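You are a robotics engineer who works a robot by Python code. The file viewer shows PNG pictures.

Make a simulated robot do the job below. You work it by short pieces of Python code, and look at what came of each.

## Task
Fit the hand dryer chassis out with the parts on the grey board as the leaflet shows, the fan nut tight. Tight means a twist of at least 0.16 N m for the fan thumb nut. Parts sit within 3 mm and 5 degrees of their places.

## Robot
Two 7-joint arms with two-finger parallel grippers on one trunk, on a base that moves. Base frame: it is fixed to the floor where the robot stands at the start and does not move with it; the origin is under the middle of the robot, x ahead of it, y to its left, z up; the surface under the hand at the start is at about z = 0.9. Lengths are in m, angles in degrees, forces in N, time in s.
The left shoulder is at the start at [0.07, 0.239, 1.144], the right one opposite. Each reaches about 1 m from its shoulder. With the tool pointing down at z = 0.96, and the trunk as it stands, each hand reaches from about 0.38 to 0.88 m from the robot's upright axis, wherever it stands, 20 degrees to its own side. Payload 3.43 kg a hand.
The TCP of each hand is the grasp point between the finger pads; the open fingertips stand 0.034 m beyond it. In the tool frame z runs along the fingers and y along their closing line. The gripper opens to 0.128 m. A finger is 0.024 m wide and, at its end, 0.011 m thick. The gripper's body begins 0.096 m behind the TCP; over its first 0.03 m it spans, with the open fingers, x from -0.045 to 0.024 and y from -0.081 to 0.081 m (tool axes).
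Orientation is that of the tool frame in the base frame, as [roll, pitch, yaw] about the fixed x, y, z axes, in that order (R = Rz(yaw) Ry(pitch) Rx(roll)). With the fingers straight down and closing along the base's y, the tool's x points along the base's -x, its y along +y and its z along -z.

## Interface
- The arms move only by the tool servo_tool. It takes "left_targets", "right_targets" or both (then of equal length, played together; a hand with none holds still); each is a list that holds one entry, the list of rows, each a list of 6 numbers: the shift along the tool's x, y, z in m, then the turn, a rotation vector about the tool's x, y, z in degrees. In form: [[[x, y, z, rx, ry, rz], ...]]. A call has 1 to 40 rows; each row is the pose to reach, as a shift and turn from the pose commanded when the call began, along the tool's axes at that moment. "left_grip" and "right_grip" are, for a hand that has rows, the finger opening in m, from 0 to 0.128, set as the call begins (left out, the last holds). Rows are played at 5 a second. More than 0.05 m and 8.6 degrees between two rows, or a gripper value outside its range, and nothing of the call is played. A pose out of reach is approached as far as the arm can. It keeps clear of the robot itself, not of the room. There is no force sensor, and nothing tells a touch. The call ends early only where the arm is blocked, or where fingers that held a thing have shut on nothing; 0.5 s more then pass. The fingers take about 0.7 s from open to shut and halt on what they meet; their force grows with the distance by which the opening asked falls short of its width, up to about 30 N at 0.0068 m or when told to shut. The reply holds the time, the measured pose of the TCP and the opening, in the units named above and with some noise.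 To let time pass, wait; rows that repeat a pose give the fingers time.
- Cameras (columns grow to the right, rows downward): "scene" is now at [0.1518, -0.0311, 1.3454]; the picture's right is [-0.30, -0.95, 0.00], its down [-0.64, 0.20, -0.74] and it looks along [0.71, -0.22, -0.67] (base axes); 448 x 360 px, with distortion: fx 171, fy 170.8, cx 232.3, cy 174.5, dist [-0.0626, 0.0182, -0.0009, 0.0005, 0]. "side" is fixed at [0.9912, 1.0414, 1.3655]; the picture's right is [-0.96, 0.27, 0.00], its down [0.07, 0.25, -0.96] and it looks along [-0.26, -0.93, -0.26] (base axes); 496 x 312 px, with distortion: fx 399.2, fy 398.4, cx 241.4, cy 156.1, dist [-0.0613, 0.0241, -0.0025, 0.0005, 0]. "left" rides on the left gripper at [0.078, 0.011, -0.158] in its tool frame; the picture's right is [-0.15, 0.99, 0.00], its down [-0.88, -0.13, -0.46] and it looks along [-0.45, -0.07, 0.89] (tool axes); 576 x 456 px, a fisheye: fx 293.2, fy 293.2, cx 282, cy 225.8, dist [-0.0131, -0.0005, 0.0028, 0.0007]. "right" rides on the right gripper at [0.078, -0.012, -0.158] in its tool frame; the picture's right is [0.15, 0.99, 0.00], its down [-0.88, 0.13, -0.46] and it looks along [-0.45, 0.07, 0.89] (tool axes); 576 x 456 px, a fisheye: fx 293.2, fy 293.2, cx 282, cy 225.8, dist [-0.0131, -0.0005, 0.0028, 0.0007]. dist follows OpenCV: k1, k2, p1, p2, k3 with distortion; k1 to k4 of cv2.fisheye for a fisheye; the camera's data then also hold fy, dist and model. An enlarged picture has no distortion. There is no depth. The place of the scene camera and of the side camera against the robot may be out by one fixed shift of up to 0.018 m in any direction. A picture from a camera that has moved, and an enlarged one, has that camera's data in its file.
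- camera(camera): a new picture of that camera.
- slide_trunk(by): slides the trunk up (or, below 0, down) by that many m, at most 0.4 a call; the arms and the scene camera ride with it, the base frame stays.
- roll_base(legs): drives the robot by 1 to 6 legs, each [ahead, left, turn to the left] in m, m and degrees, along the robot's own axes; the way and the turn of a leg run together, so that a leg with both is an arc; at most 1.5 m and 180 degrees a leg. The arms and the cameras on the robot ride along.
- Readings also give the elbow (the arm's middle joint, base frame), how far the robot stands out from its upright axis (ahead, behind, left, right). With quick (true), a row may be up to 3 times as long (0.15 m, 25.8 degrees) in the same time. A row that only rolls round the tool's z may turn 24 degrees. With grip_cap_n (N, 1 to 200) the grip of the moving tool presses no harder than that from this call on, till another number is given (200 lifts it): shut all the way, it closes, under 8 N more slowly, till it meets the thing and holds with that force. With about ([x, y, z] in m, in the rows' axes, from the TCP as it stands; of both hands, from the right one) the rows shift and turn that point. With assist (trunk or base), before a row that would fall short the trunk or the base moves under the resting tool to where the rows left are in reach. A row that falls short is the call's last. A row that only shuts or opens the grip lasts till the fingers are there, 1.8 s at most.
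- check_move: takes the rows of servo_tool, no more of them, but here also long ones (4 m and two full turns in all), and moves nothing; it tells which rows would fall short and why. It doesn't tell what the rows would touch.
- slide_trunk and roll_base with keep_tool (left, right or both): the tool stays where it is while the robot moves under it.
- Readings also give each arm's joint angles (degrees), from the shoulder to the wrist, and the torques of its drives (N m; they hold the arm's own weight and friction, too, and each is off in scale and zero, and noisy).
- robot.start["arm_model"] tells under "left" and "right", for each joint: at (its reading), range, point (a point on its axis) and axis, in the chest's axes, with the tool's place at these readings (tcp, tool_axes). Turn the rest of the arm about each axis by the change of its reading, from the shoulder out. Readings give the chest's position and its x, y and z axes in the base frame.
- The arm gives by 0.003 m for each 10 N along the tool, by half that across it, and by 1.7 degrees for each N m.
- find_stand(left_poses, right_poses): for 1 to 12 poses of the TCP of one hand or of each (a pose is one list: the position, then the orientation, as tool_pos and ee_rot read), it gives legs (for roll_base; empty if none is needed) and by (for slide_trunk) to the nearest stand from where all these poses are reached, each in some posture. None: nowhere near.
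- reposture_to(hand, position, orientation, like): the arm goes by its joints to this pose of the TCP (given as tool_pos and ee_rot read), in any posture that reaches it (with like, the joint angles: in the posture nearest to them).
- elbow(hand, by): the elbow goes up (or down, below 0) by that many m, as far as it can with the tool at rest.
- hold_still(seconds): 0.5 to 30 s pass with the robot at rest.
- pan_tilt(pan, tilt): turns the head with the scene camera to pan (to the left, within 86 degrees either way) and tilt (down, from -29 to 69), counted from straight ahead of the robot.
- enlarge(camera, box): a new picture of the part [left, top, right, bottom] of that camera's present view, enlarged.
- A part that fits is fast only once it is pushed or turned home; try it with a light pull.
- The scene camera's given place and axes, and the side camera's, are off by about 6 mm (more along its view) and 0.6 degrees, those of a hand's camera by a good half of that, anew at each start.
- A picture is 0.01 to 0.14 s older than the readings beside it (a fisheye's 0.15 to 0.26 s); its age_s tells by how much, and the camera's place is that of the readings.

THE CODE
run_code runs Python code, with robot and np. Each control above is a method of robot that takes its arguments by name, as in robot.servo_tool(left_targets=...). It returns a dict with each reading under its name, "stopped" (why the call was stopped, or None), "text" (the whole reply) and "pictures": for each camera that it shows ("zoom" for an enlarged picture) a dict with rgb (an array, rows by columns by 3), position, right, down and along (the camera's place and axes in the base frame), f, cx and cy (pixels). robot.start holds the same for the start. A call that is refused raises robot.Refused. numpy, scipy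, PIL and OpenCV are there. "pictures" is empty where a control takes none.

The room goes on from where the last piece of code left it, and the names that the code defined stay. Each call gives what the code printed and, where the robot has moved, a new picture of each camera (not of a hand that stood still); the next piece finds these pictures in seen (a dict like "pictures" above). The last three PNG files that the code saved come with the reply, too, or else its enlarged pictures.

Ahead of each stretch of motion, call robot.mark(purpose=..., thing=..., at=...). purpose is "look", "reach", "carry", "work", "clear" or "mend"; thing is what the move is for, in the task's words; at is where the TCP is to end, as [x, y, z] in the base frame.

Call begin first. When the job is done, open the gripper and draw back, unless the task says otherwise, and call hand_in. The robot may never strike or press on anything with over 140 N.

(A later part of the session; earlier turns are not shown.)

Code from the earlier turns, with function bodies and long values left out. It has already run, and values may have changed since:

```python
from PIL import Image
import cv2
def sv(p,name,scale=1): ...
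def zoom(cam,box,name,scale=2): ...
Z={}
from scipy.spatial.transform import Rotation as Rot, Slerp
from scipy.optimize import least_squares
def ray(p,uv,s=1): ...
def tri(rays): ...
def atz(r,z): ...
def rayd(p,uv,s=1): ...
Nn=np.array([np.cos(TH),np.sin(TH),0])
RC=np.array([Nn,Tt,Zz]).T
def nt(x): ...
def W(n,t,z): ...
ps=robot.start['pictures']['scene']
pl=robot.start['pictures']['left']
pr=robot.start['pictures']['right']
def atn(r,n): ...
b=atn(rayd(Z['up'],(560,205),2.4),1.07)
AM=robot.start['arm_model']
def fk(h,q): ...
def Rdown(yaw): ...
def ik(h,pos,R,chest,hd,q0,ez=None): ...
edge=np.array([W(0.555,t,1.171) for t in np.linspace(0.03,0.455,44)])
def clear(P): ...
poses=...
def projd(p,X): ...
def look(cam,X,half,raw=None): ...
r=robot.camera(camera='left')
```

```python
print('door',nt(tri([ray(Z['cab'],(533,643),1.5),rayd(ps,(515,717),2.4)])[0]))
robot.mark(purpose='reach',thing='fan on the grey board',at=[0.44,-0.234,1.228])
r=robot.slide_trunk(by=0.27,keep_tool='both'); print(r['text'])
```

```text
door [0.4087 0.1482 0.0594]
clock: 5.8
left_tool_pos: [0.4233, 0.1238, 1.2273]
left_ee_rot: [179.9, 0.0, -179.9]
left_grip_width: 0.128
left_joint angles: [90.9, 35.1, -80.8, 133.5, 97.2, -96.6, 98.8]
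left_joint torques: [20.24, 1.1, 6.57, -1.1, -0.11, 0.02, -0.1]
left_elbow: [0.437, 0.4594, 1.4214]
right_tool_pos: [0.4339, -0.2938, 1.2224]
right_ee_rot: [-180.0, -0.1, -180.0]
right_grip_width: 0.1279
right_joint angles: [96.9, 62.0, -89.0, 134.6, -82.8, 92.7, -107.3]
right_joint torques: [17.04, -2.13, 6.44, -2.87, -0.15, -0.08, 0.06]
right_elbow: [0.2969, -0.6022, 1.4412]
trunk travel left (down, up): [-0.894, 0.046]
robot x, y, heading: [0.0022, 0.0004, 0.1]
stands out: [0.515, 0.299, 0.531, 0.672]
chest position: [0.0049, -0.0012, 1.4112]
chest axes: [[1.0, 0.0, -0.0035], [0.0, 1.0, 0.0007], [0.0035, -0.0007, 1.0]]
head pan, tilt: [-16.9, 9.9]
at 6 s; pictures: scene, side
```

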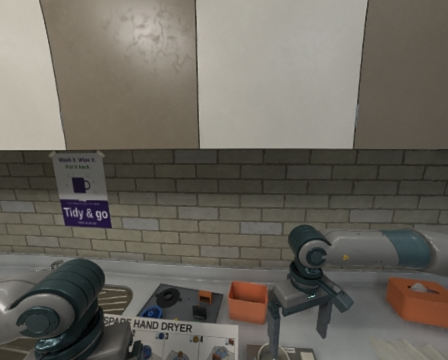

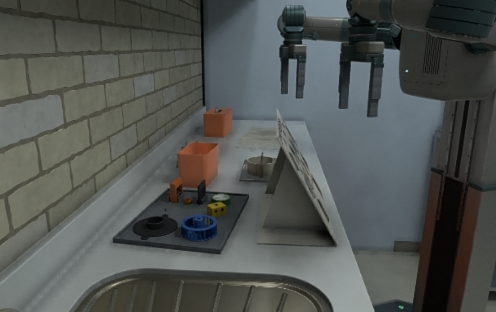

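```python
Z['b0']=look('scene',W(0.82,0.3,0.93),0.13)
r=robot.roll_base(legs=[[0.06,0.0,-45]]); print(r['text'])
r=robot.pan_tilt(pan=35,tilt=50); S=r
print(nt(S['left_tool_pos']),nt(S['right_tool_pos']))
sv(Z['b0'],'a.png',2.4)
```

```text
clock: 8.5
left_tool_pos: [0.4445, -0.2317, 1.2278]
left_ee_rot: [179.9, -0.1, 135.4]
left_grip_width: 0.128
left_joint angles: [91.0, 35.2, -80.7, 133.5, 97.3, -96.6, 98.8]
left_joint torques: [20.91, 0.14, 7.03, -1.52, -0.15, 0.13, -0.03]
left_elbow: [0.69, -0.0068, 1.4223]
right_tool_pos: [0.1579, -0.535, 1.2232]
right_ee_rot: [179.9, -0.2, 135.5]
right_grip_width: 0.1279
right_joint angles: [97.0, 62.1, -89.0, 134.6, -82.7, 92.7, -107.3]
right_joint torques: [17.2, -1.67, 6.31, -3.42, -0.19, 0.09, -0.04]
right_elbow: [-0.1568, -0.6571, 1.4402]
trunk travel left (down, up): [-0.892, 0.048]
robot x, y, heading: [0.0558, -0.0252, -44.6]
stands out: [0.515, 0.299, 0.532, 0.671]
chest position: [0.0571, -0.0261, 1.411]
chest axes: [[0.7116, -0.7025, -0.0033], [0.7025, 0.7116, 0.0002], [0.0022, -0.0025, 1.0]]
head pan, tilt: [-16.9, 10.0]
[ 0.4972 -0.0622  1.2276] [ 0.3348 -0.4451  1.2227]
at 10 s; pictures: scene, right, left, side, a.png
```

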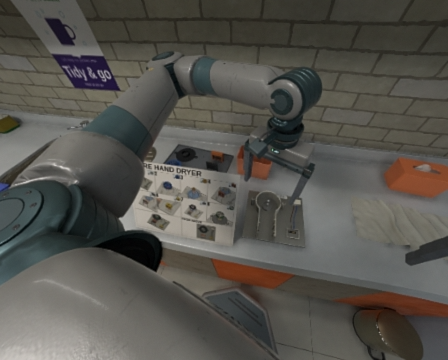

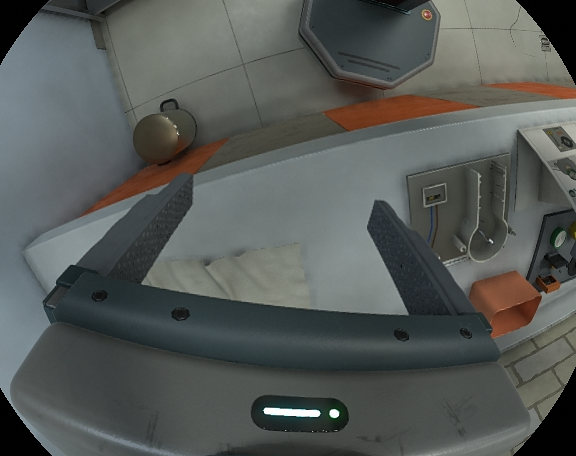

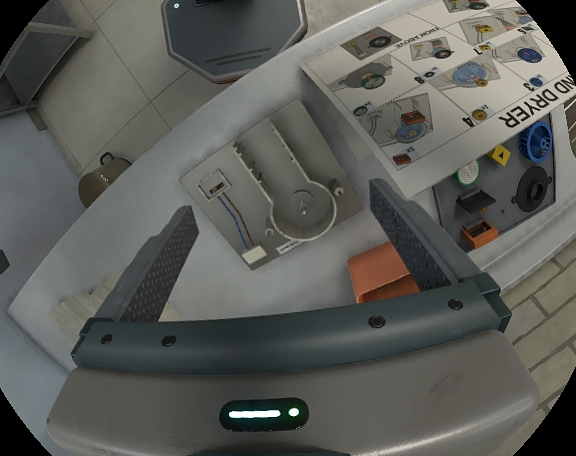

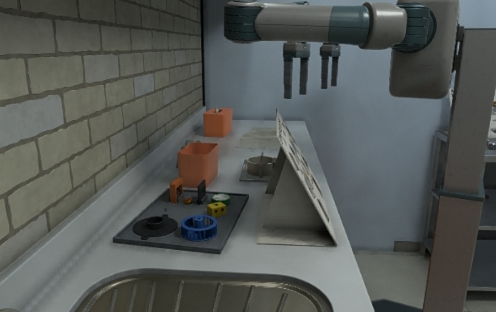

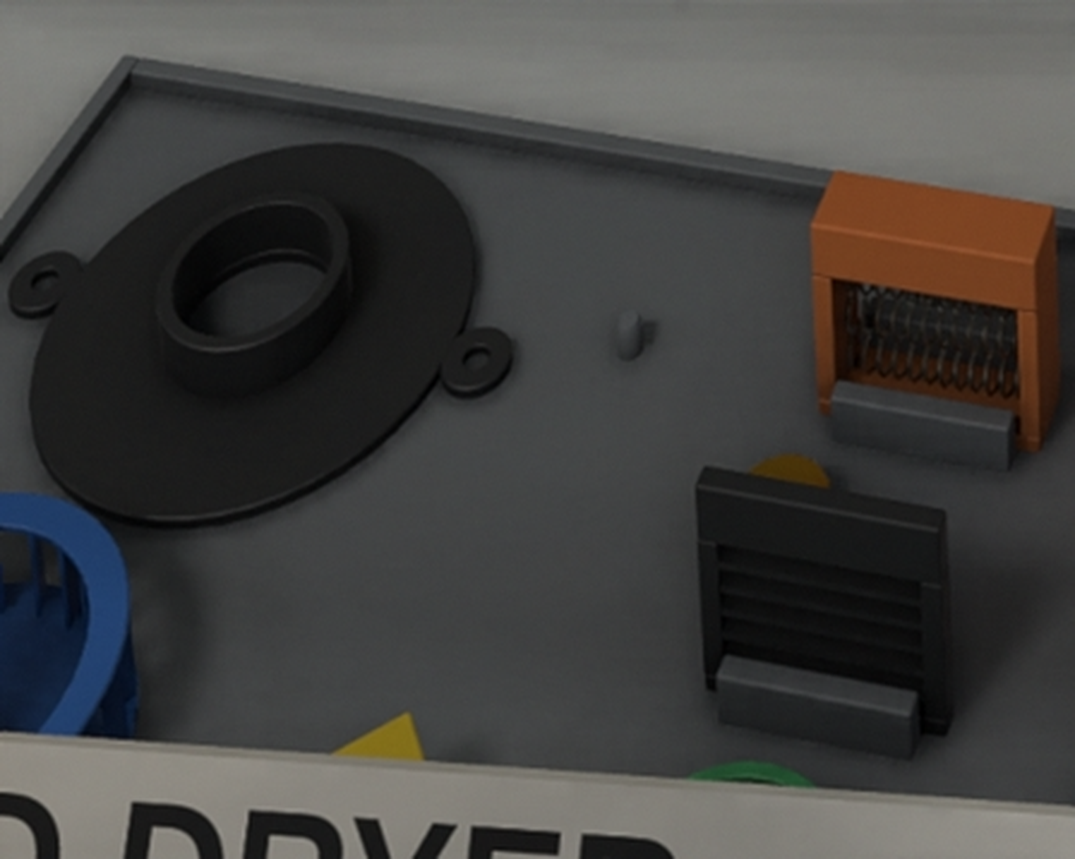

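```python
Z['l1a']=look('left',W(0.608,-0.088,0.95),0.085); sv(Z['l1a'],'a.png',2)
Z['l1b']=look('left',W(0.5,-0.088,0.95),0.07); sv(Z['l1b'],'b.png',2)
Z['l1c']=look('left',W(0.497,-0.2,0.92),0.07); sv(Z['l1c'],'c.png',2)
Z['r1a']=look('right',W(0.608,-0.088,0.95),0.085)
Z['r1b']=look('right',W(0.5,-0.088,0.95),0.08)
Z['r1c']=look('right',W(0.497,-0.2,0.92),0.08)
Z['h1a']=look('scene',W(0.608,-0.088,0.95),0.11)
Z['h1b']=look('scene',W(0.5,-0.14,0.94),0.11)
S1=S
print({k:v for k,v in Z['l1a'].items() if k!='rgb'},S['left_tool_pos'],S['left_ee_rot'])
```

```text
{'position': array([ 0.396 , -0.1697,  1.3858]), 'right': array([0.7982, 0.6024, 0.0001]), 'down': array([ 0.5369, -0.7117,  0.4529]), 'along': array([ 0.273 , -0.3614, -0.8915]), 'f': 1544.0, 'cx': 156.8, 'cy': 395.7, 'age_s': 0.195, 'cam': 'left'} [0.4439, -0.2324, 1.2276] [179.9, -0.1, 135.4]
at 10 s; pictures: a.png, b.png, c.png
```

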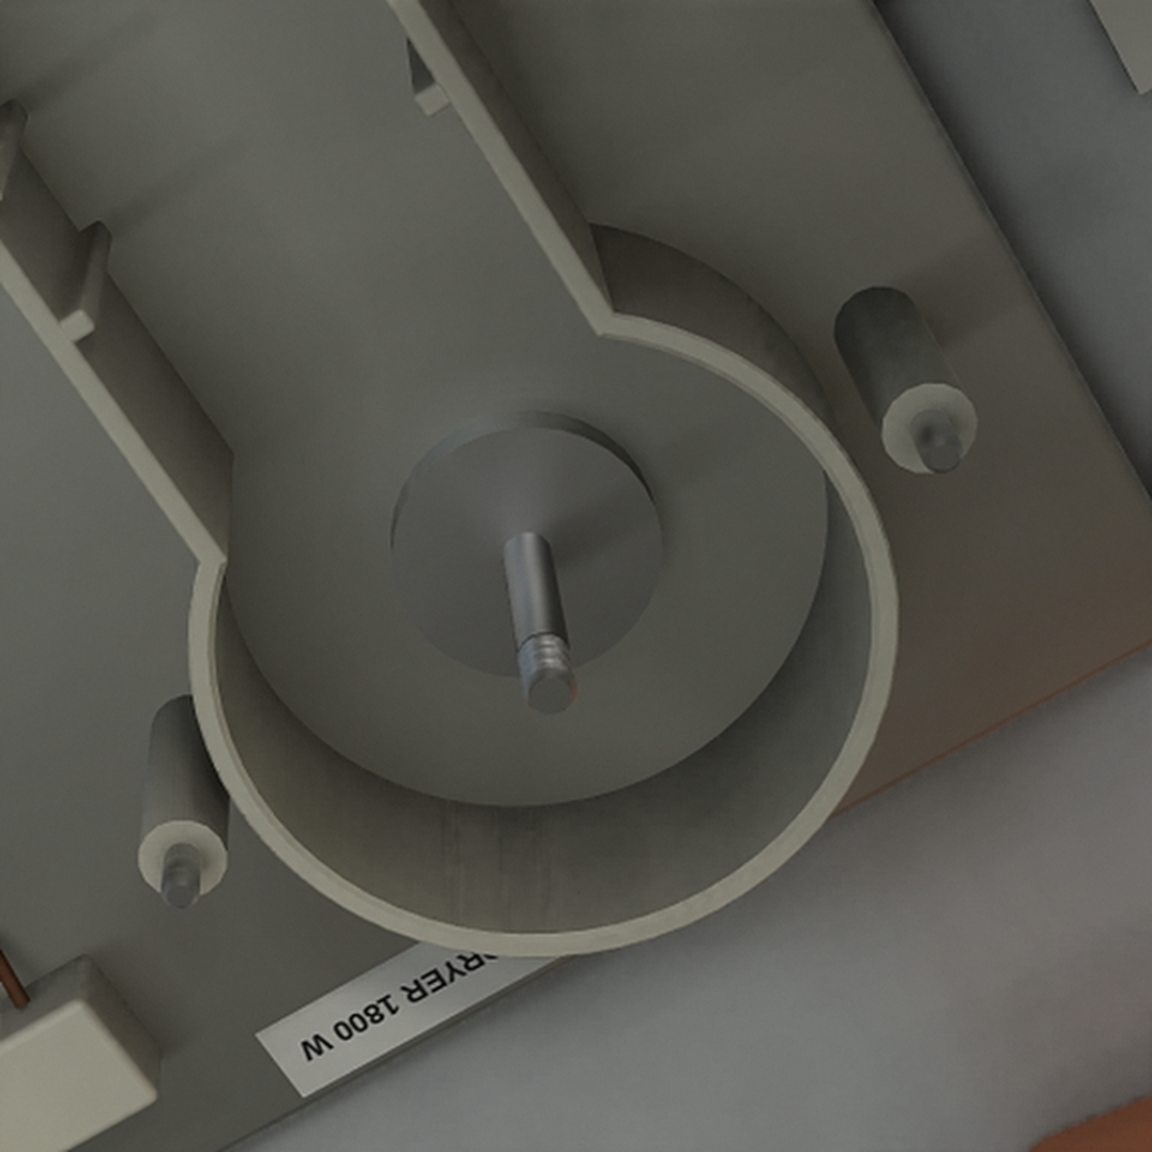

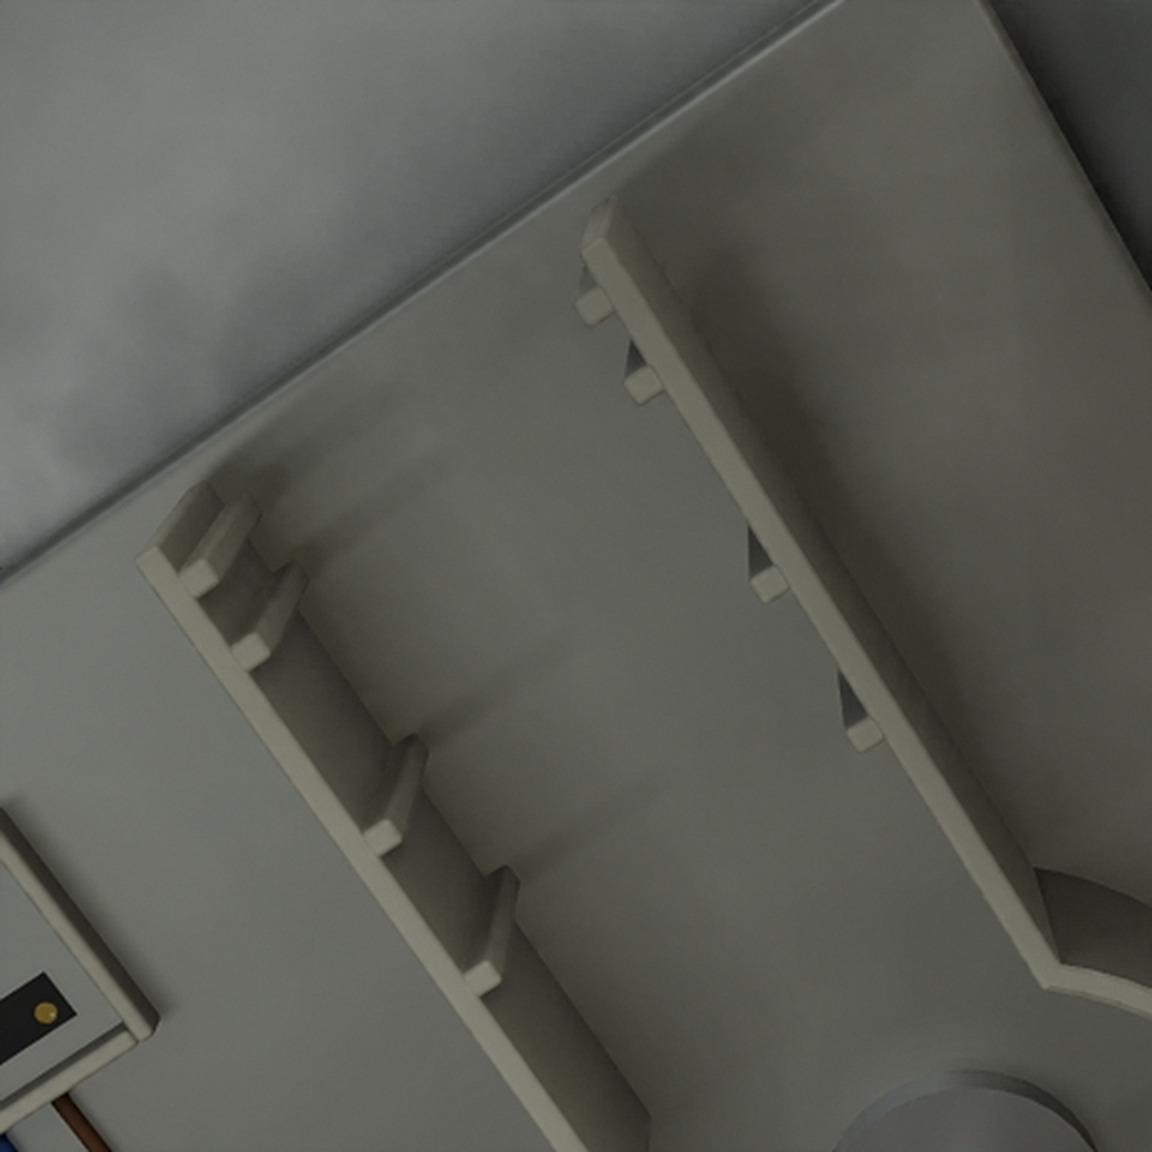

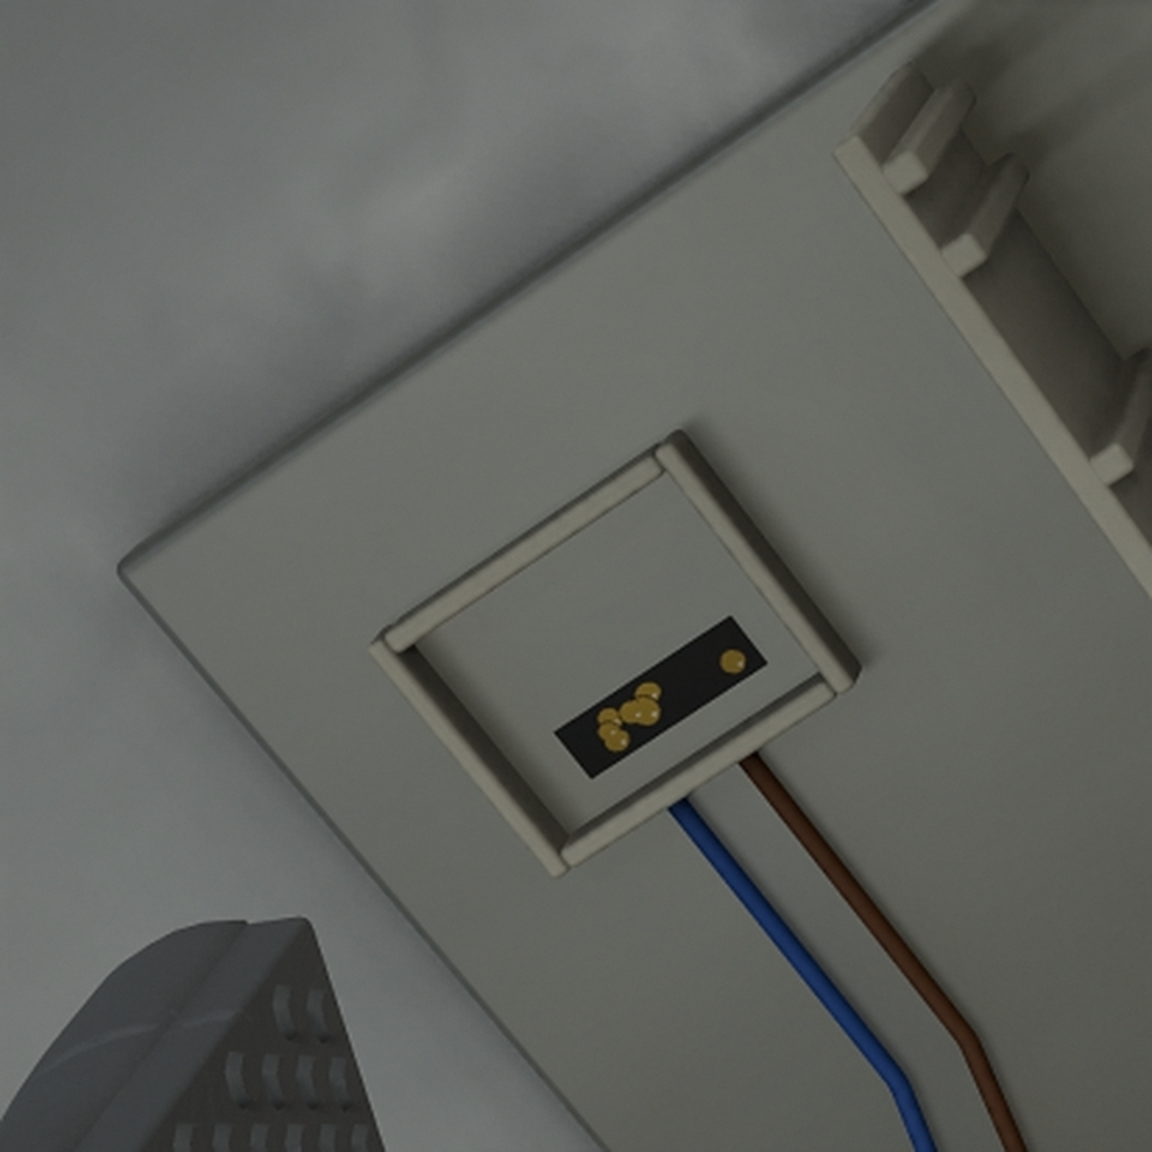

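```python
Z['l1d']=look('left',W(0.80,0.21,0.94),0.10); sv(Z['l1d'],'a.png',2)
Z['l1e']=look('left',W(0.74,0.37,0.93),0.09); sv(Z['l1e'],'b.png',2)
Z['l1f']=look('left',W(0.864,0.40,0.92),0.09)
Z['l1g']=look('left',W(0.555,0.031,1.171),0.04); sv(Z['l1g'],'c.png',1)
```

```text
at 10 s; pictures: a.png, b.png, c.png
```

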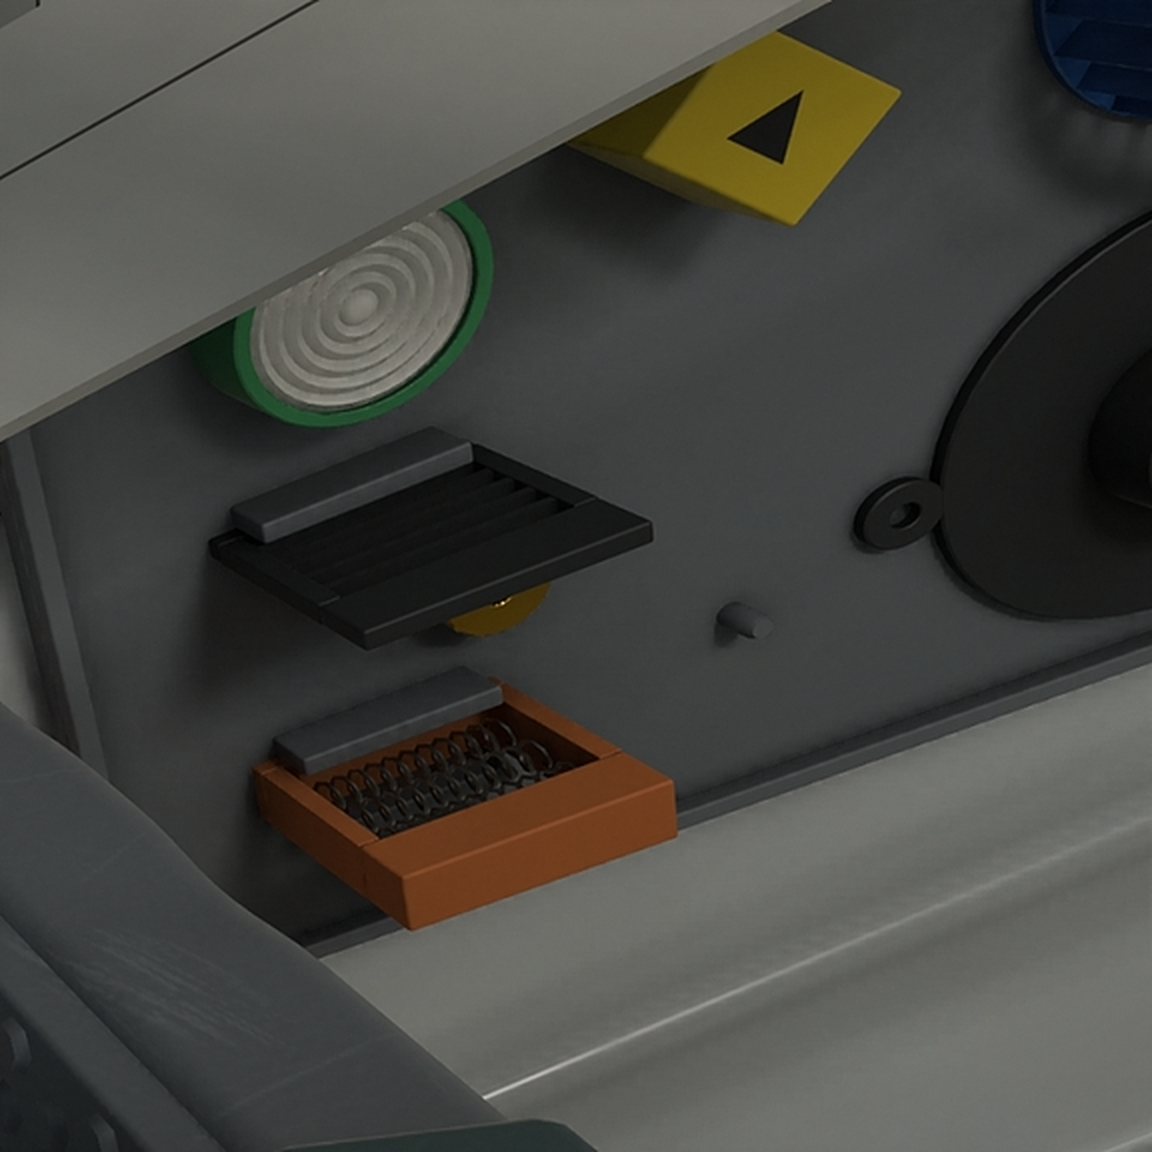

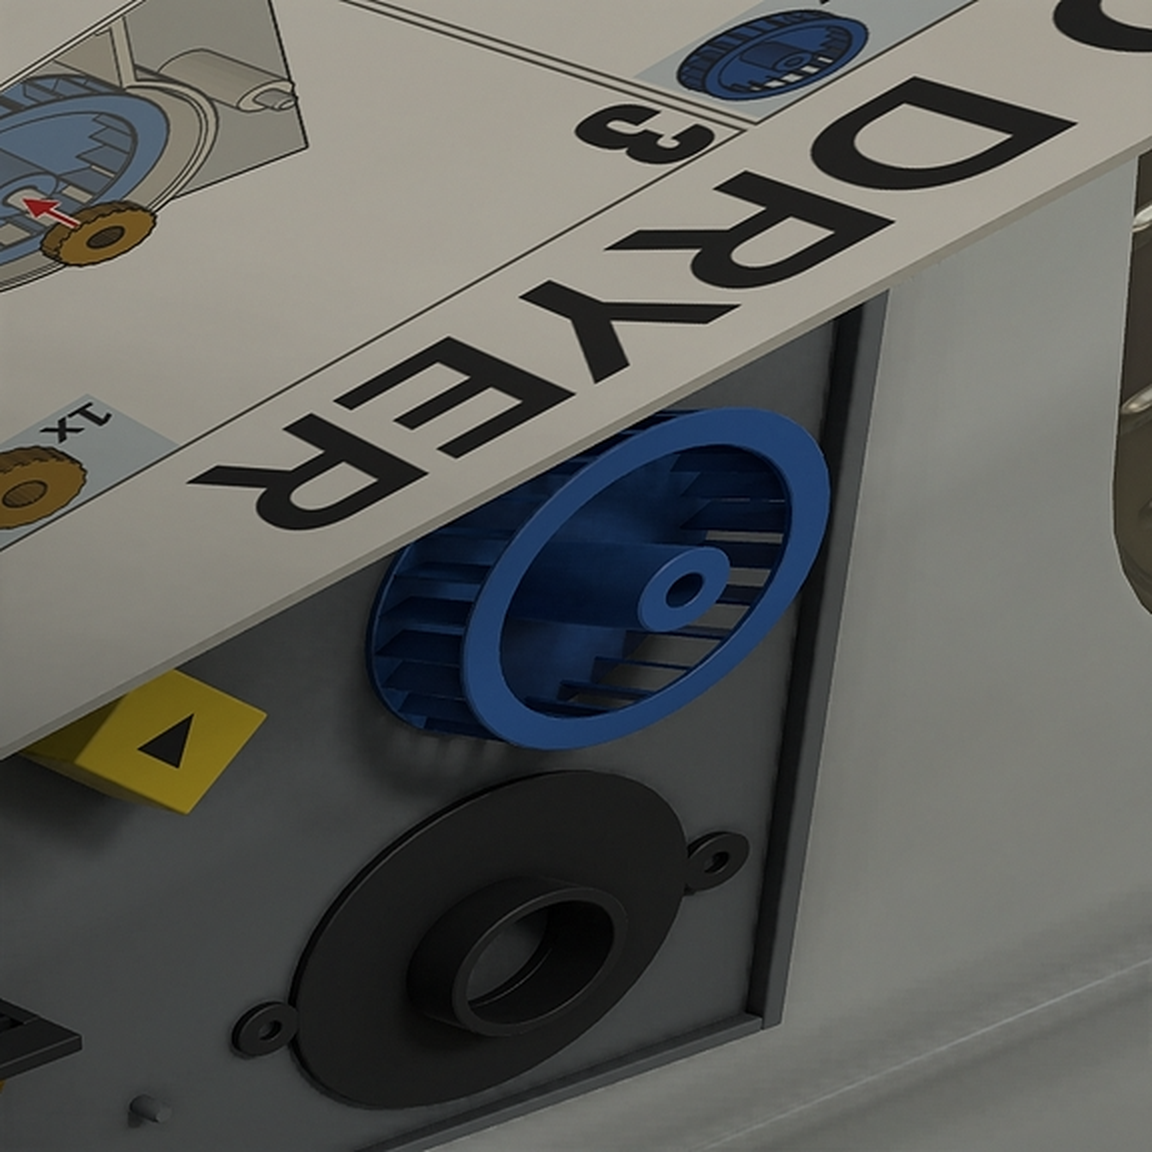

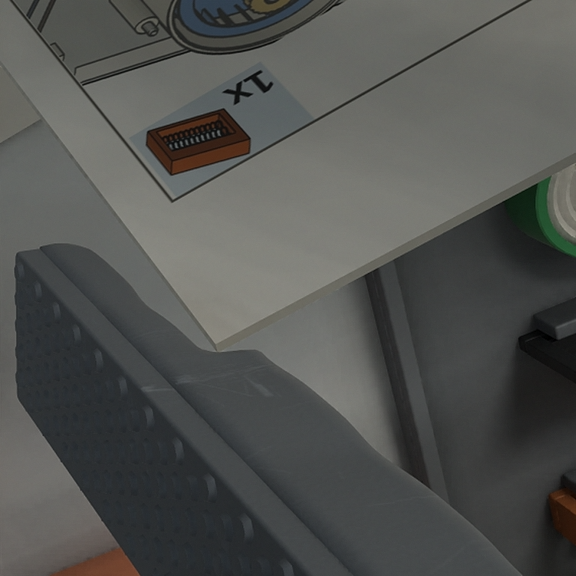

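```python
sv(Z['r1a'],'a.png',2); sv(Z['r1b'],'b.png',2)
im=np.hstack([Z['r1c']['rgb'],Z['r0c']['rgb']]); Image.fromarray(im).resize((1728,864),Image.LANCZOS).save('c.png')
```

```text
at 10 s; pictures: a.png, b.png, c.png
```

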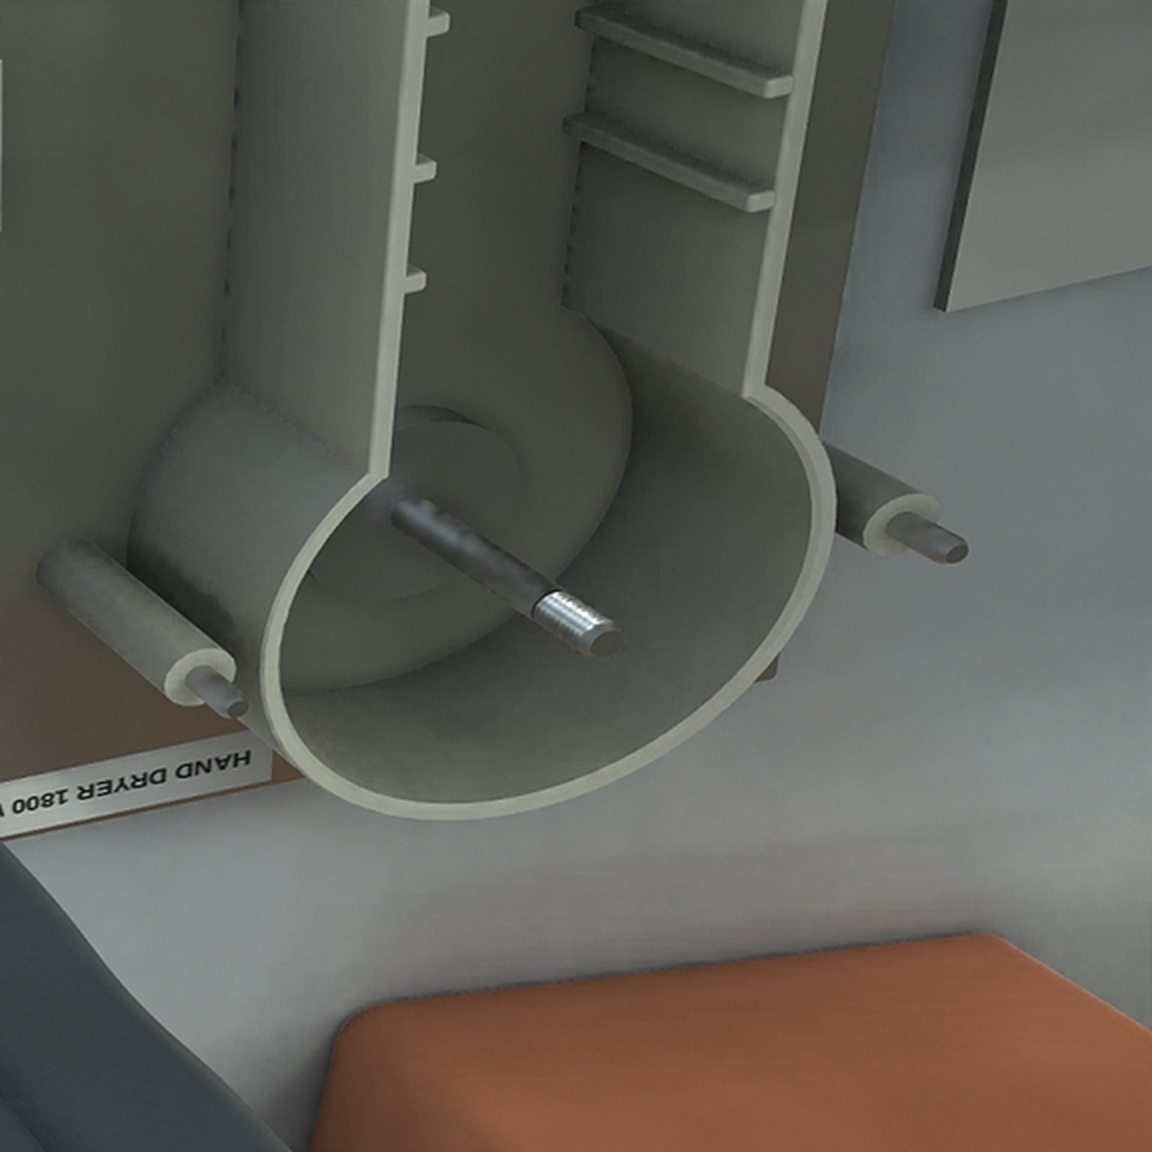

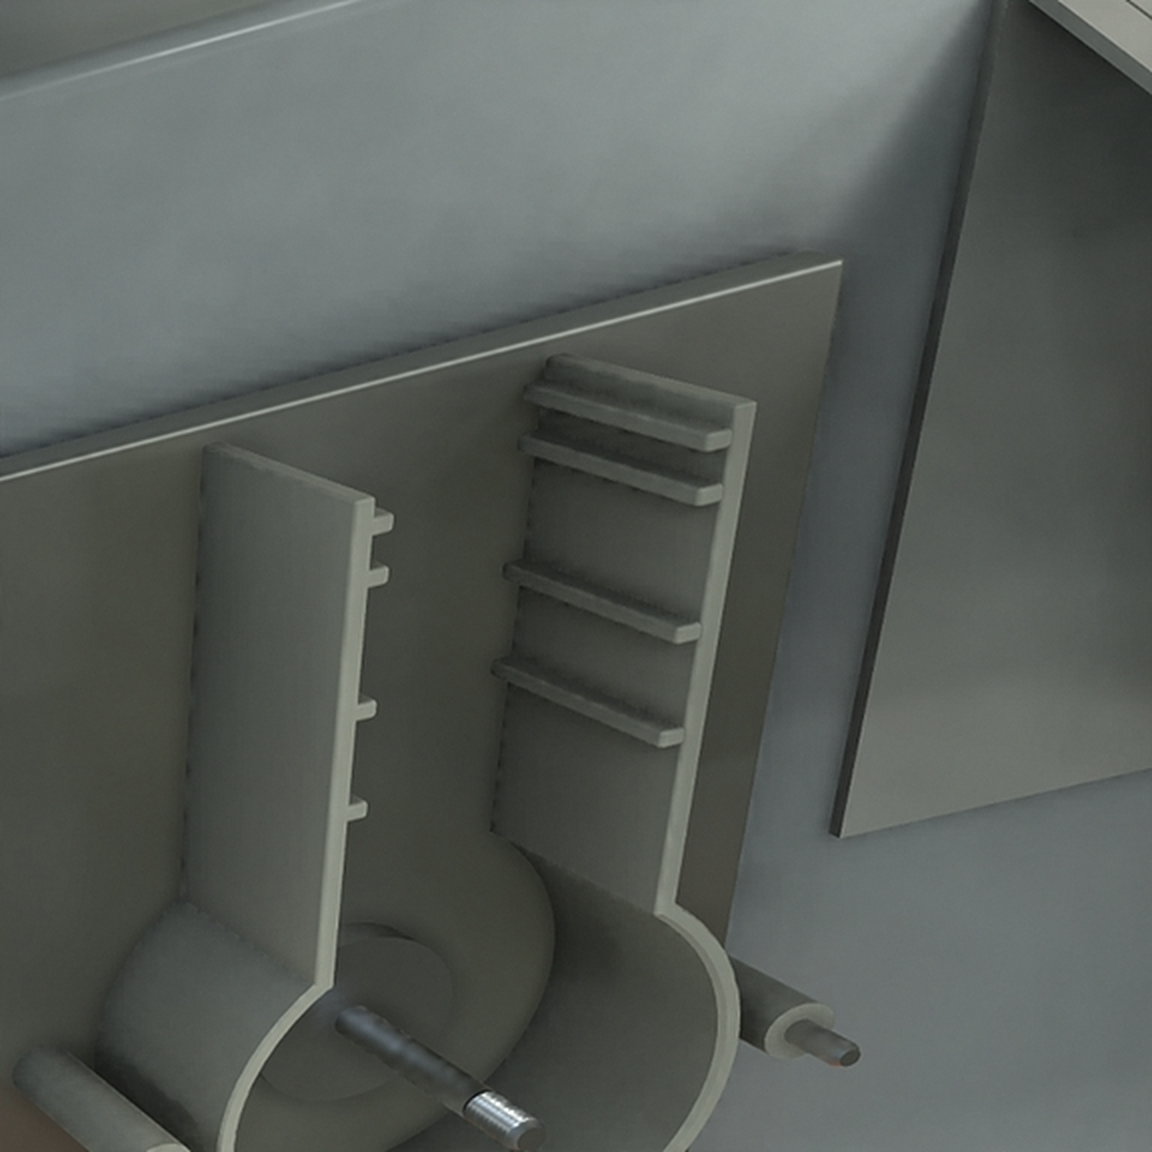

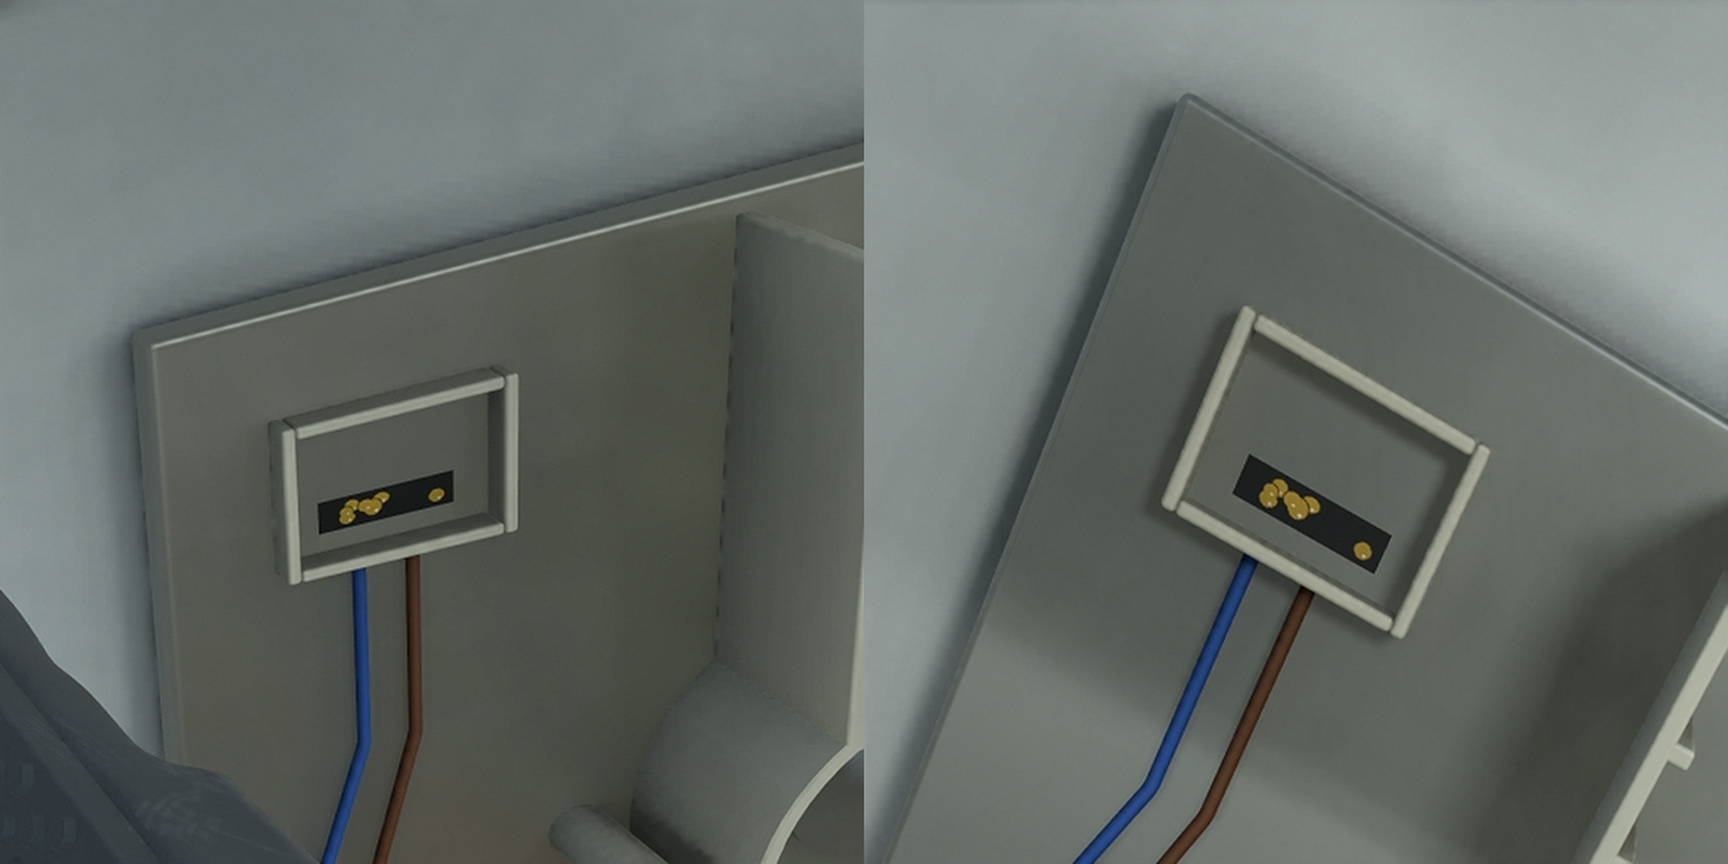

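```python
PAR={};PRI={};OBS={};FE={}
def par(n,v,s=0.05):
    if n not in PAR: PAR[n]=float(v);PRI[n]=(float(v),s)
class Rec(dict):
    def __getitem__(s,k): s.used.add(k); return dict.__getitem__(s,k)
for c,sp,sr in [('left',.003,.35),('right',.003,.35),('scene',.012,.6),('side',.012,.6)]:
    for i in range(3): par(f'{c}.p{i}',0,sp); par(f'{c}.r{i}',0,np.radians(sr))
for k,c in dict(s1='side',s2='side',s3='side',c1='scene',c2='side',c3='right',l1='side',l2='right',l3='scene').items(): Z[k]['cam']=c
def rv(r): return cv2.Rodrigues(np.array(r,float))[0]
VIEWS={}
def vid(p):
    if 'vid' not in p:
        key=(p['cam'],)+tuple(np.round(p['position'],4))+tuple(np.round(p['along'],4))
        if key not in VIEWS:
            VIEWS[key]='v%d'%len(VIEWS); v=VIEWS[key]
            sp,sr={'side':(1e-5,1e-3),'scene':(.001,.15)}.get(p['cam'],(.0004,.05))
            for i in range(3): par(f'{v}.p{i}',0,sp); par(f'{v}.r{i}',0,np.radians(sr))
        p['vid']=VIEWS[key]
        U,_,Vt=np.linalg.svd(RC.T@np.array([p['right'],p['down'],p['along']]).T); p['R0']=U@Vt; p['o0']=nt(p['position'])
    return p['vid']
def cpose(p,P=PAR):
    v=vid(p);c=p['cam']
    dp=[P[f'{c}.p{i}']+P[f'{v}.p{i}'] for i in range(3)]; dr=[P[f'{c}.r{i}']+P[f'{v}.r{i}'] for i in range(3)]
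    return p['o0']+p['R0']@dp,p['R0']@rv(dr)
def pj(p,X,P=PAR):
    o,R=cpose(p,P); C=(np.atleast_2d(X)-o)@R
    return C[:,:2]/C[:,2:]*p['f']+[p['cx'],p['cy']]
def cray(p,uv,s=1):
    o,R=cpose(p); d=R@np.array([((uv[0]+.5)/s-.5-p['cx'])/p['f'],((uv[1]+.5)/s-.5-p['cy'])/p['f'],1]); return o,d/np.linalg.norm(d)
def free(name,x):
    for a,v in zip('ntz',x): par(f'{name}.{a}',v,0.1)
    FE[name]=lambda P:np.array([P[f'{name}.{a}'] for a in 'ntz'])
def obs(k,s,sig=1.0,z0=0.94,**pts):
    p=Z[k];vid(p)
    for name,uv in pts.items():
        if name not in FE: free(name,atz(cray(p,uv,s),z0))
    names=list(pts); q=(np.array([pts[n] for n in names],float)+.5)/s-.5
    OBS[(k,)+tuple(names)]=lambda P:((pj(p,np.array([FE[n](P) for n in names]),P)-q)/sig).ravel()
def solve(it=4,verbose=False,only=None):
    global COV,NAMES
    NAMES=list(PAR) if only is None else list(only); ix={n:i for i,n in enumerate(NAMES)}
    for _ in range(it):
        H=np.diag([1/PRI[n][1]**2 for n in NAMES]); g=np.array([(PAR[n]-PRI[n][0])/PRI[n][1]**2 for n in NAMES])
        R_=Rec(PAR)
        for k,f in OBS.items():
            R_.used=set(); r=f(R_); us=[u for u in R_.used if u in ix]
            if not us: continue
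            J=[]
            for u in us:
                o=PAR[u];PAR[u]=o+1e-6;J.append((f(PAR)-r)/1e-6);PAR[u]=o
            J=np.array(J).T; w=1/np.maximum(1,np.abs(r)/getattr(f,'hub',2.0)); ii=[ix[u] for u in us]
            H[np.ix_(ii,ii)]+=J.T@(J*w[:,None]); g[ii]+=J.T@(r*w)
        d=np.linalg.solve(H,-g)
        for n,x in zip(NAMES,d): PAR[n]+=x
    COV=np.linalg.inv(H)
    if verbose:
        for k,f in OBS.items():
            r=f(PAR); print(k[0],k[1:3],'rms %.2f max %.2f'%(np.sqrt((r**2).mean()),np.abs(r).max()), k[1+np.abs(r).argmax()//2] if len(r)==2*(len(k)-1) else '')
def show(*pre):
    for q in pre:
        print('  '.join('%s=%.2f(%.2f)'%((n,np.degrees(PAR[n]),np.degrees(COV[i,i]**.5)) if ('.r' in n and n[-1] in '012') or n.endswith('yaw') else (n,PAR[n]*1e3,1e3*COV[i,i]**.5)) for i,n in enumerate(NAMES) if n.startswith(q)))
for n,v in dict(n=.608,t=-.088,yaw=0,zw=.958,zp=.912,zpost=.959,zpin=.971,zs=.975,vp=.066,vr=.031,u1=-.138,u2=-.127,u3=-.10,u4=-.08,su=-.111,sv=-.11,sa=.0175,sb=.022,sz=.92).items(): par('ch.'+n,v)
def CH(P,u,v,z):
    c,s=np.cos(P['ch.yaw']),np.sin(P['ch.yaw']); u,v,z=np.broadcast_arrays(u,v,z)
    return np.stack([P['ch.n']+c*u-s*v,P['ch.t']+s*u+c*v,z],-1)
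FE['shaft']=lambda P:CH(P,0,0,P['ch.zs'])
for sd,sg in (('L',1),('R',-1)):
    FE['pin'+sd]=lambda P,sg=sg:CH(P,0,sg*P['ch.vp'],P['ch.zpin'])
    FE['post'+sd]=lambda P,sg=sg:CH(P,0,sg*P['ch.vp'],P['ch.zpost'])
    for i in range(1,5): FE[f'{sd}{i}']=lambda P,sg=sg,i=i:CH(P,P[f'ch.u{i}'],sg*P['ch.vr'],P['ch.zw'])
    for nf,s2 in (('N',-1),('F',1)):
        FE['s'+nf+sd]=lambda P,sg=sg,s2=s2:CH(P,P['ch.su']+s2*P['ch.sa'],P['ch.sv']+sg*P['ch.sb'],P['ch.sz'])
        par('pad.'+nf,-.105+s2*.004);par('pad.'+sd,-.11+sg*.015)
        FE['p'+nf+sd]=lambda P,nf=nf,sd=sd:CH(P,P['pad.'+nf],P['pad.'+sd],P['ch.zp']+.0002)
obs('l1a',2,shaft=(550,691),postL=(929,428),postR=(183,861),pinL=(941,455),pinR=(180,892),L4=(431,99),R4=(77,325))
obs('l1b',2,L1=(594,305),L2=(644,385),L3=(769,583),L4=(864,733),R1=(199,578),R2=(251,651),R3=(382,837),R4=(482,977),pNL=(45,972),pFL=(77,1015))
obs('l1c',2,pNL=(731,616),pFL=(767,663),pNR=(555,733),pFR=(591,779),sNL=(659,459),sFL=(833,685),sNR=(388,642),sFR=(566,860),R1=(906,173),R2=(963,254))
obs('r0a',2,shaft=(571,646),postL=(953,797),postR=(173,404),pinL=(958,828),pinR=(158,430),L4=(1027,239),L3=(1115,98))
obs('r0b',2,L1=(904,481),L2=(855,560),L3=(733,759),L4=(641,909),R1=(487,232),R2=(441,316),R3=(327,528),R4=(241,689))
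obs('r0c',1.5,pNL=(1392-864,536),pFL=(1374-864,574),pNR=(1250-864,454),pFR=(1232-864,492),sNL=(1475-864,447),sFL=(1393-864,627),sNR=(1254-864,319),sFR=(1178-864,505))
obs('r1a',2,shaft=(607,641),postL=(902,525),postR=(201,677),pinL=(958,552),pinR=(239,708),L4=(761,201),L3=(779,86),R4=(415,280),R3=(425,168))
obs('r1b',2,L1=(718,439),L2=(709,494),L3=(687,631),L4=(671,736),R1=(383,520),R2=(378,574),R3=(366,708),R4=(356,809),pinL=(851,1057))
obs('r1c',1.5,pNL=(453,470),pFL=(453.5,501),pNR=(318,503),pFR=(319,534),sNL=(505,381),sFL=(505,527),sNR=(296,434),sFR=(302,577))
obs('c2',2.4,shaft=(620,234),pinL=(610,322),pinR=(628,179),postL=(609,371),postR=(628,227))
obs('c1',2.4,sig=1.5,shaft=(378,176),pinL=(154,180),pinR=(604,197),postL=(152,209),postR=(594,224),L1=(314,591),L2=(310,556),L3=(300,470),L4=(293,407),R1=(561,600),R2=(553,566),R3=(532,479),R4=(517,415))
obs('s1',2.4,filt=(908,405),tri1=(787,518),tri2=(861,502),tri3=(858,535),hNL=(227,218),hFL=(145,212),hNR=(333,118),hFR=(256,113),nut=(413,443),peg=(86,563))
obs('s2',2.4,ear1=(291,553),ear2=(597,230),collar=(449,300))
obs('s3',2.4,hub=(505,305))
obs('l2',2,filt=(640,679)); obs('l2',2,z0=1.17,leafTR=(776,644))
obs('l1d',2,filt=(360,306),tri1=(783,164),tri2=(728,139),tri3=(803,90),hNL=(672,781),hFL=(677,835),hNR=(403,877),hFR=(411,930),ear2=(904,514),peg=(762,628))
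obs('l1e',2,hub=(685,590),ear1=(717,860),ear2=(268,1029),collar=(540,962))
obs('l1g',1,leafTR=(216,344)); obs('l1',2.4,leafTR=(801,62)); obs('l3',2.4,leafTR=(685,219))
obs('b0',2.4,ear1=(45,281),ear2=(477,358),collar=(253,274),hNL=(812,224),hFL=(836,171),hNR=(1035,260),hFR=(1053,206))
solve(6,True); show('ch.','left','right','scene','side','hub','nut','filt','collar','ear','tri','hN','hF','leaf')
```

```text
l1a ('shaft', 'postL') rms 0.63 max 1.56 postR
l1b ('L1', 'L2') rms 0.31 max 0.74 L1
l1c ('pNL', 'pFL') rms 0.42 max 0.83 R1
r0a ('shaft', 'postL') rms 0.47 max 1.10 pinL
r0b ('L1', 'L2') rms 0.21 max 0.37 L3
r0c ('pNL', 'pFL') rms 0.50 max 0.85 pNR
r1a ('shaft', 'postL') rms 0.51 max 1.13 R3
r1b ('L1', 'L2') rms 0.54 max 1.51 R1
r1c ('pNL', 'pFL') rms 0.38 max 1.03 sNR
c2 ('shaft', 'pinL') rms 0.51 max 1.04 postR
c1 ('shaft', 'pinL') rms 0.28 max 0.80 pinR
s1 ('filt', 'tri1') rms 0.24 max 0.51 tri2
s2 ('ear1', 'ear2') rms 0.20 max 0.26 collar
s3 ('hub',) rms 0.04 max 0.05 hub
l2 ('filt',) rms 0.25 max 0.34 filt
l2 ('leafTR',) rms 0.05 max 0.05 leafTR
l1d ('filt', 'tri1') rms 0.24 max 0.54 tri2
l1e ('hub', 'ear1') rms 0.38 max 0.67 ear2
l1g ('leafTR',) rms 0.03 max 0.04 leafTR
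l1 ('leafTR',) rms 0.09 max 0.12 leafTR
l3 ('leafTR',) rms 0.08 max 0.10 leafTR
b0 ('ear1', 'ear2') rms 0.29 max 0.81 collar
ch.n=609.65(2.74)  ch.t=-92.84(1.72)  ch.yaw=0.06(0.17)  ch.zw=959.12(2.87)  ch.zp=914.33(3.01)  ch.zpost=960.05(2.87)  ch.zpin=971.59(2.83)  ch.zs=975.26(2.83)  ch.vp=65.82(0.33)  ch.vr=30.15(0.15)  ch.u1=-143.18(0.72)  ch.u2=-132.17(0.67)  ch.u3=-103.38(0.53)  ch.u4=-80.43(0.42)  ch.su=-109.84(0.56)  ch.sv=-109.81(0.54)  ch.sa=17.97(0.12)  ch.sb=22.42(0.14)  ch.sz=921.54(2.99)
left.p0=0.95(1.76)  left.r0=0.01(0.15)  left.p1=-1.80(1.79)  left.r1=-0.10(0.15)  left.p2=-2.63(1.98)  left.r2=0.29(0.16)
right.p0=-0.18(1.69)  right.r0=0.18(0.14)  right.p1=1.91(1.81)  right.r1=-0.47(0.11)  right.p2=1.74(1.99)  right.r2=-0.15(0.15)
scene.p0=9.74(2.73)  scene.r0=0.03(0.25)  scene.p1=-0.04(3.04)  scene.r1=-0.19(0.26)  scene.p2=6.49(2.47)  scene.r2=0.14(0.18)
side.p0=-5.52(5.23)  side.r0=-0.12(0.19)  side.p1=3.30(5.18)  side.r1=0.03(0.20)  side.p2=6.63(7.45)  side.r2=-0.37(0.27)
hub.n=748.32(3.51)  hub.t=415.50(3.20)  hub.z=947.12(2.99)
nut.n=809.80(20.95)  nut.t=262.44(90.74)  nut.z=934.55(36.75)
filt.n=719.52(3.25)  filt.t=213.48(2.44)  filt.z=926.75(2.95)
collar.n=868.45(3.98)  collar.t=391.85(3.30)  collar.z=926.07(3.14)
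ear1.n=876.51(4.10)  ear1.t=457.56(3.55)  ear1.z=910.12(3.23)  ear2.n=860.75(3.90)  ear2.t=325.57(3.06)  ear2.z=910.45(3.14)
tri1.n=731.58(3.34)  tri1.t=296.56(2.72)  tri1.z=936.19(2.96)  tri2.n=719.02(3.29)  tri2.t=287.20(2.67)  tri2.z=936.15(2.95)  tri3.n=717.11(3.29)  tri3.t=303.16(2.72)  tri3.z=935.99(2.96)
hNL.n=853.91(3.76)  hNL.t=227.57(2.76)  hNL.z=966.94(2.94)  hNR.n=846.47(3.70)  hNR.t=165.85(2.61)  hNR.z=967.37(2.92)
hFL.n=870.85(3.83)  hFL.t=225.68(2.80)  hFL.z=966.83(2.96)  hFR.n=863.32(3.77)  hFR.t=163.91(2.64)  hFR.z=967.28(2.94)
leafTR.n=559.66(2.45)  leafTR.t=26.16(1.72)  leafTR.z=1166.85(2.45)
at 10 s; pictures: none, as the robot has not moved
```

```python
def toolpose(S,h='left'):
    return nt(S[h+'_tool_pos']),RC.T@Rot.from_euler('xyz',S[h+'_ee_rot'],degrees=True).as_matrix()
tp,tR=toolpose(S)
p=Z['l1a']; print(tR.T@(p['o0']-tp), tR.T@p['R0'])
t0,R0=toolpose(robot.start); pl['cam']='left'; q=dict(pl); print(R0.T@(nt(pl['position'])-t0), R0.T@RC.T@np.array([pl['right'],pl['down'],pl['along']]).T)
def lk(cam,X,half,key=None):
    p=look(cam,RC@np.array(X,float),half); vid(p)
    if key: Z[key]=p
    return p
def bright(a,g=0.6): return (255*(a/255.)**g).astype(np.uint8)
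def mont(ps,name,s=1.5,g=0.7):
    H=max(p['rgb'].shape[0] for p in ps)
    im=np.hstack([np.pad(bright(p['rgb'],g),((0,H-p['rgb'].shape[0]),(0,0),(0,0))) for p in ps]); Image.fromarray(im).resize((int(im.shape[1]*s),int(im.shape[0]*s)),Image.LANCZOS).save(name)
mont([lk('left',tp+tR@[0,-.066,.02],0.03,'f1m'),lk('left',tp+tR@[0,.066,.02],0.03,'f1p')],'a.png')
mont([lk('side',tp+tR@[0,0,-.02],0.09,'f1s')],'b.png',2.4)
mont([lk('scene',tp+tR@[0,0,-.08],0.15,'f1h')],'c.png',2.4)
```

```text
[ 0.0784  0.0113 -0.158 ] [[-0.1454 -0.8813 -0.4497]
 [ 0.9894 -0.1289 -0.0672]
 [ 0.0013 -0.4547  0.8906]]
[ 0.076   0.0112 -0.1583] [[-0.148  -0.8806 -0.4502]
 [ 0.9889 -0.1318 -0.0674]
 [ 0.0001 -0.4551  0.8905]]
at 10 s; pictures: a.png, b.png, c.png
```

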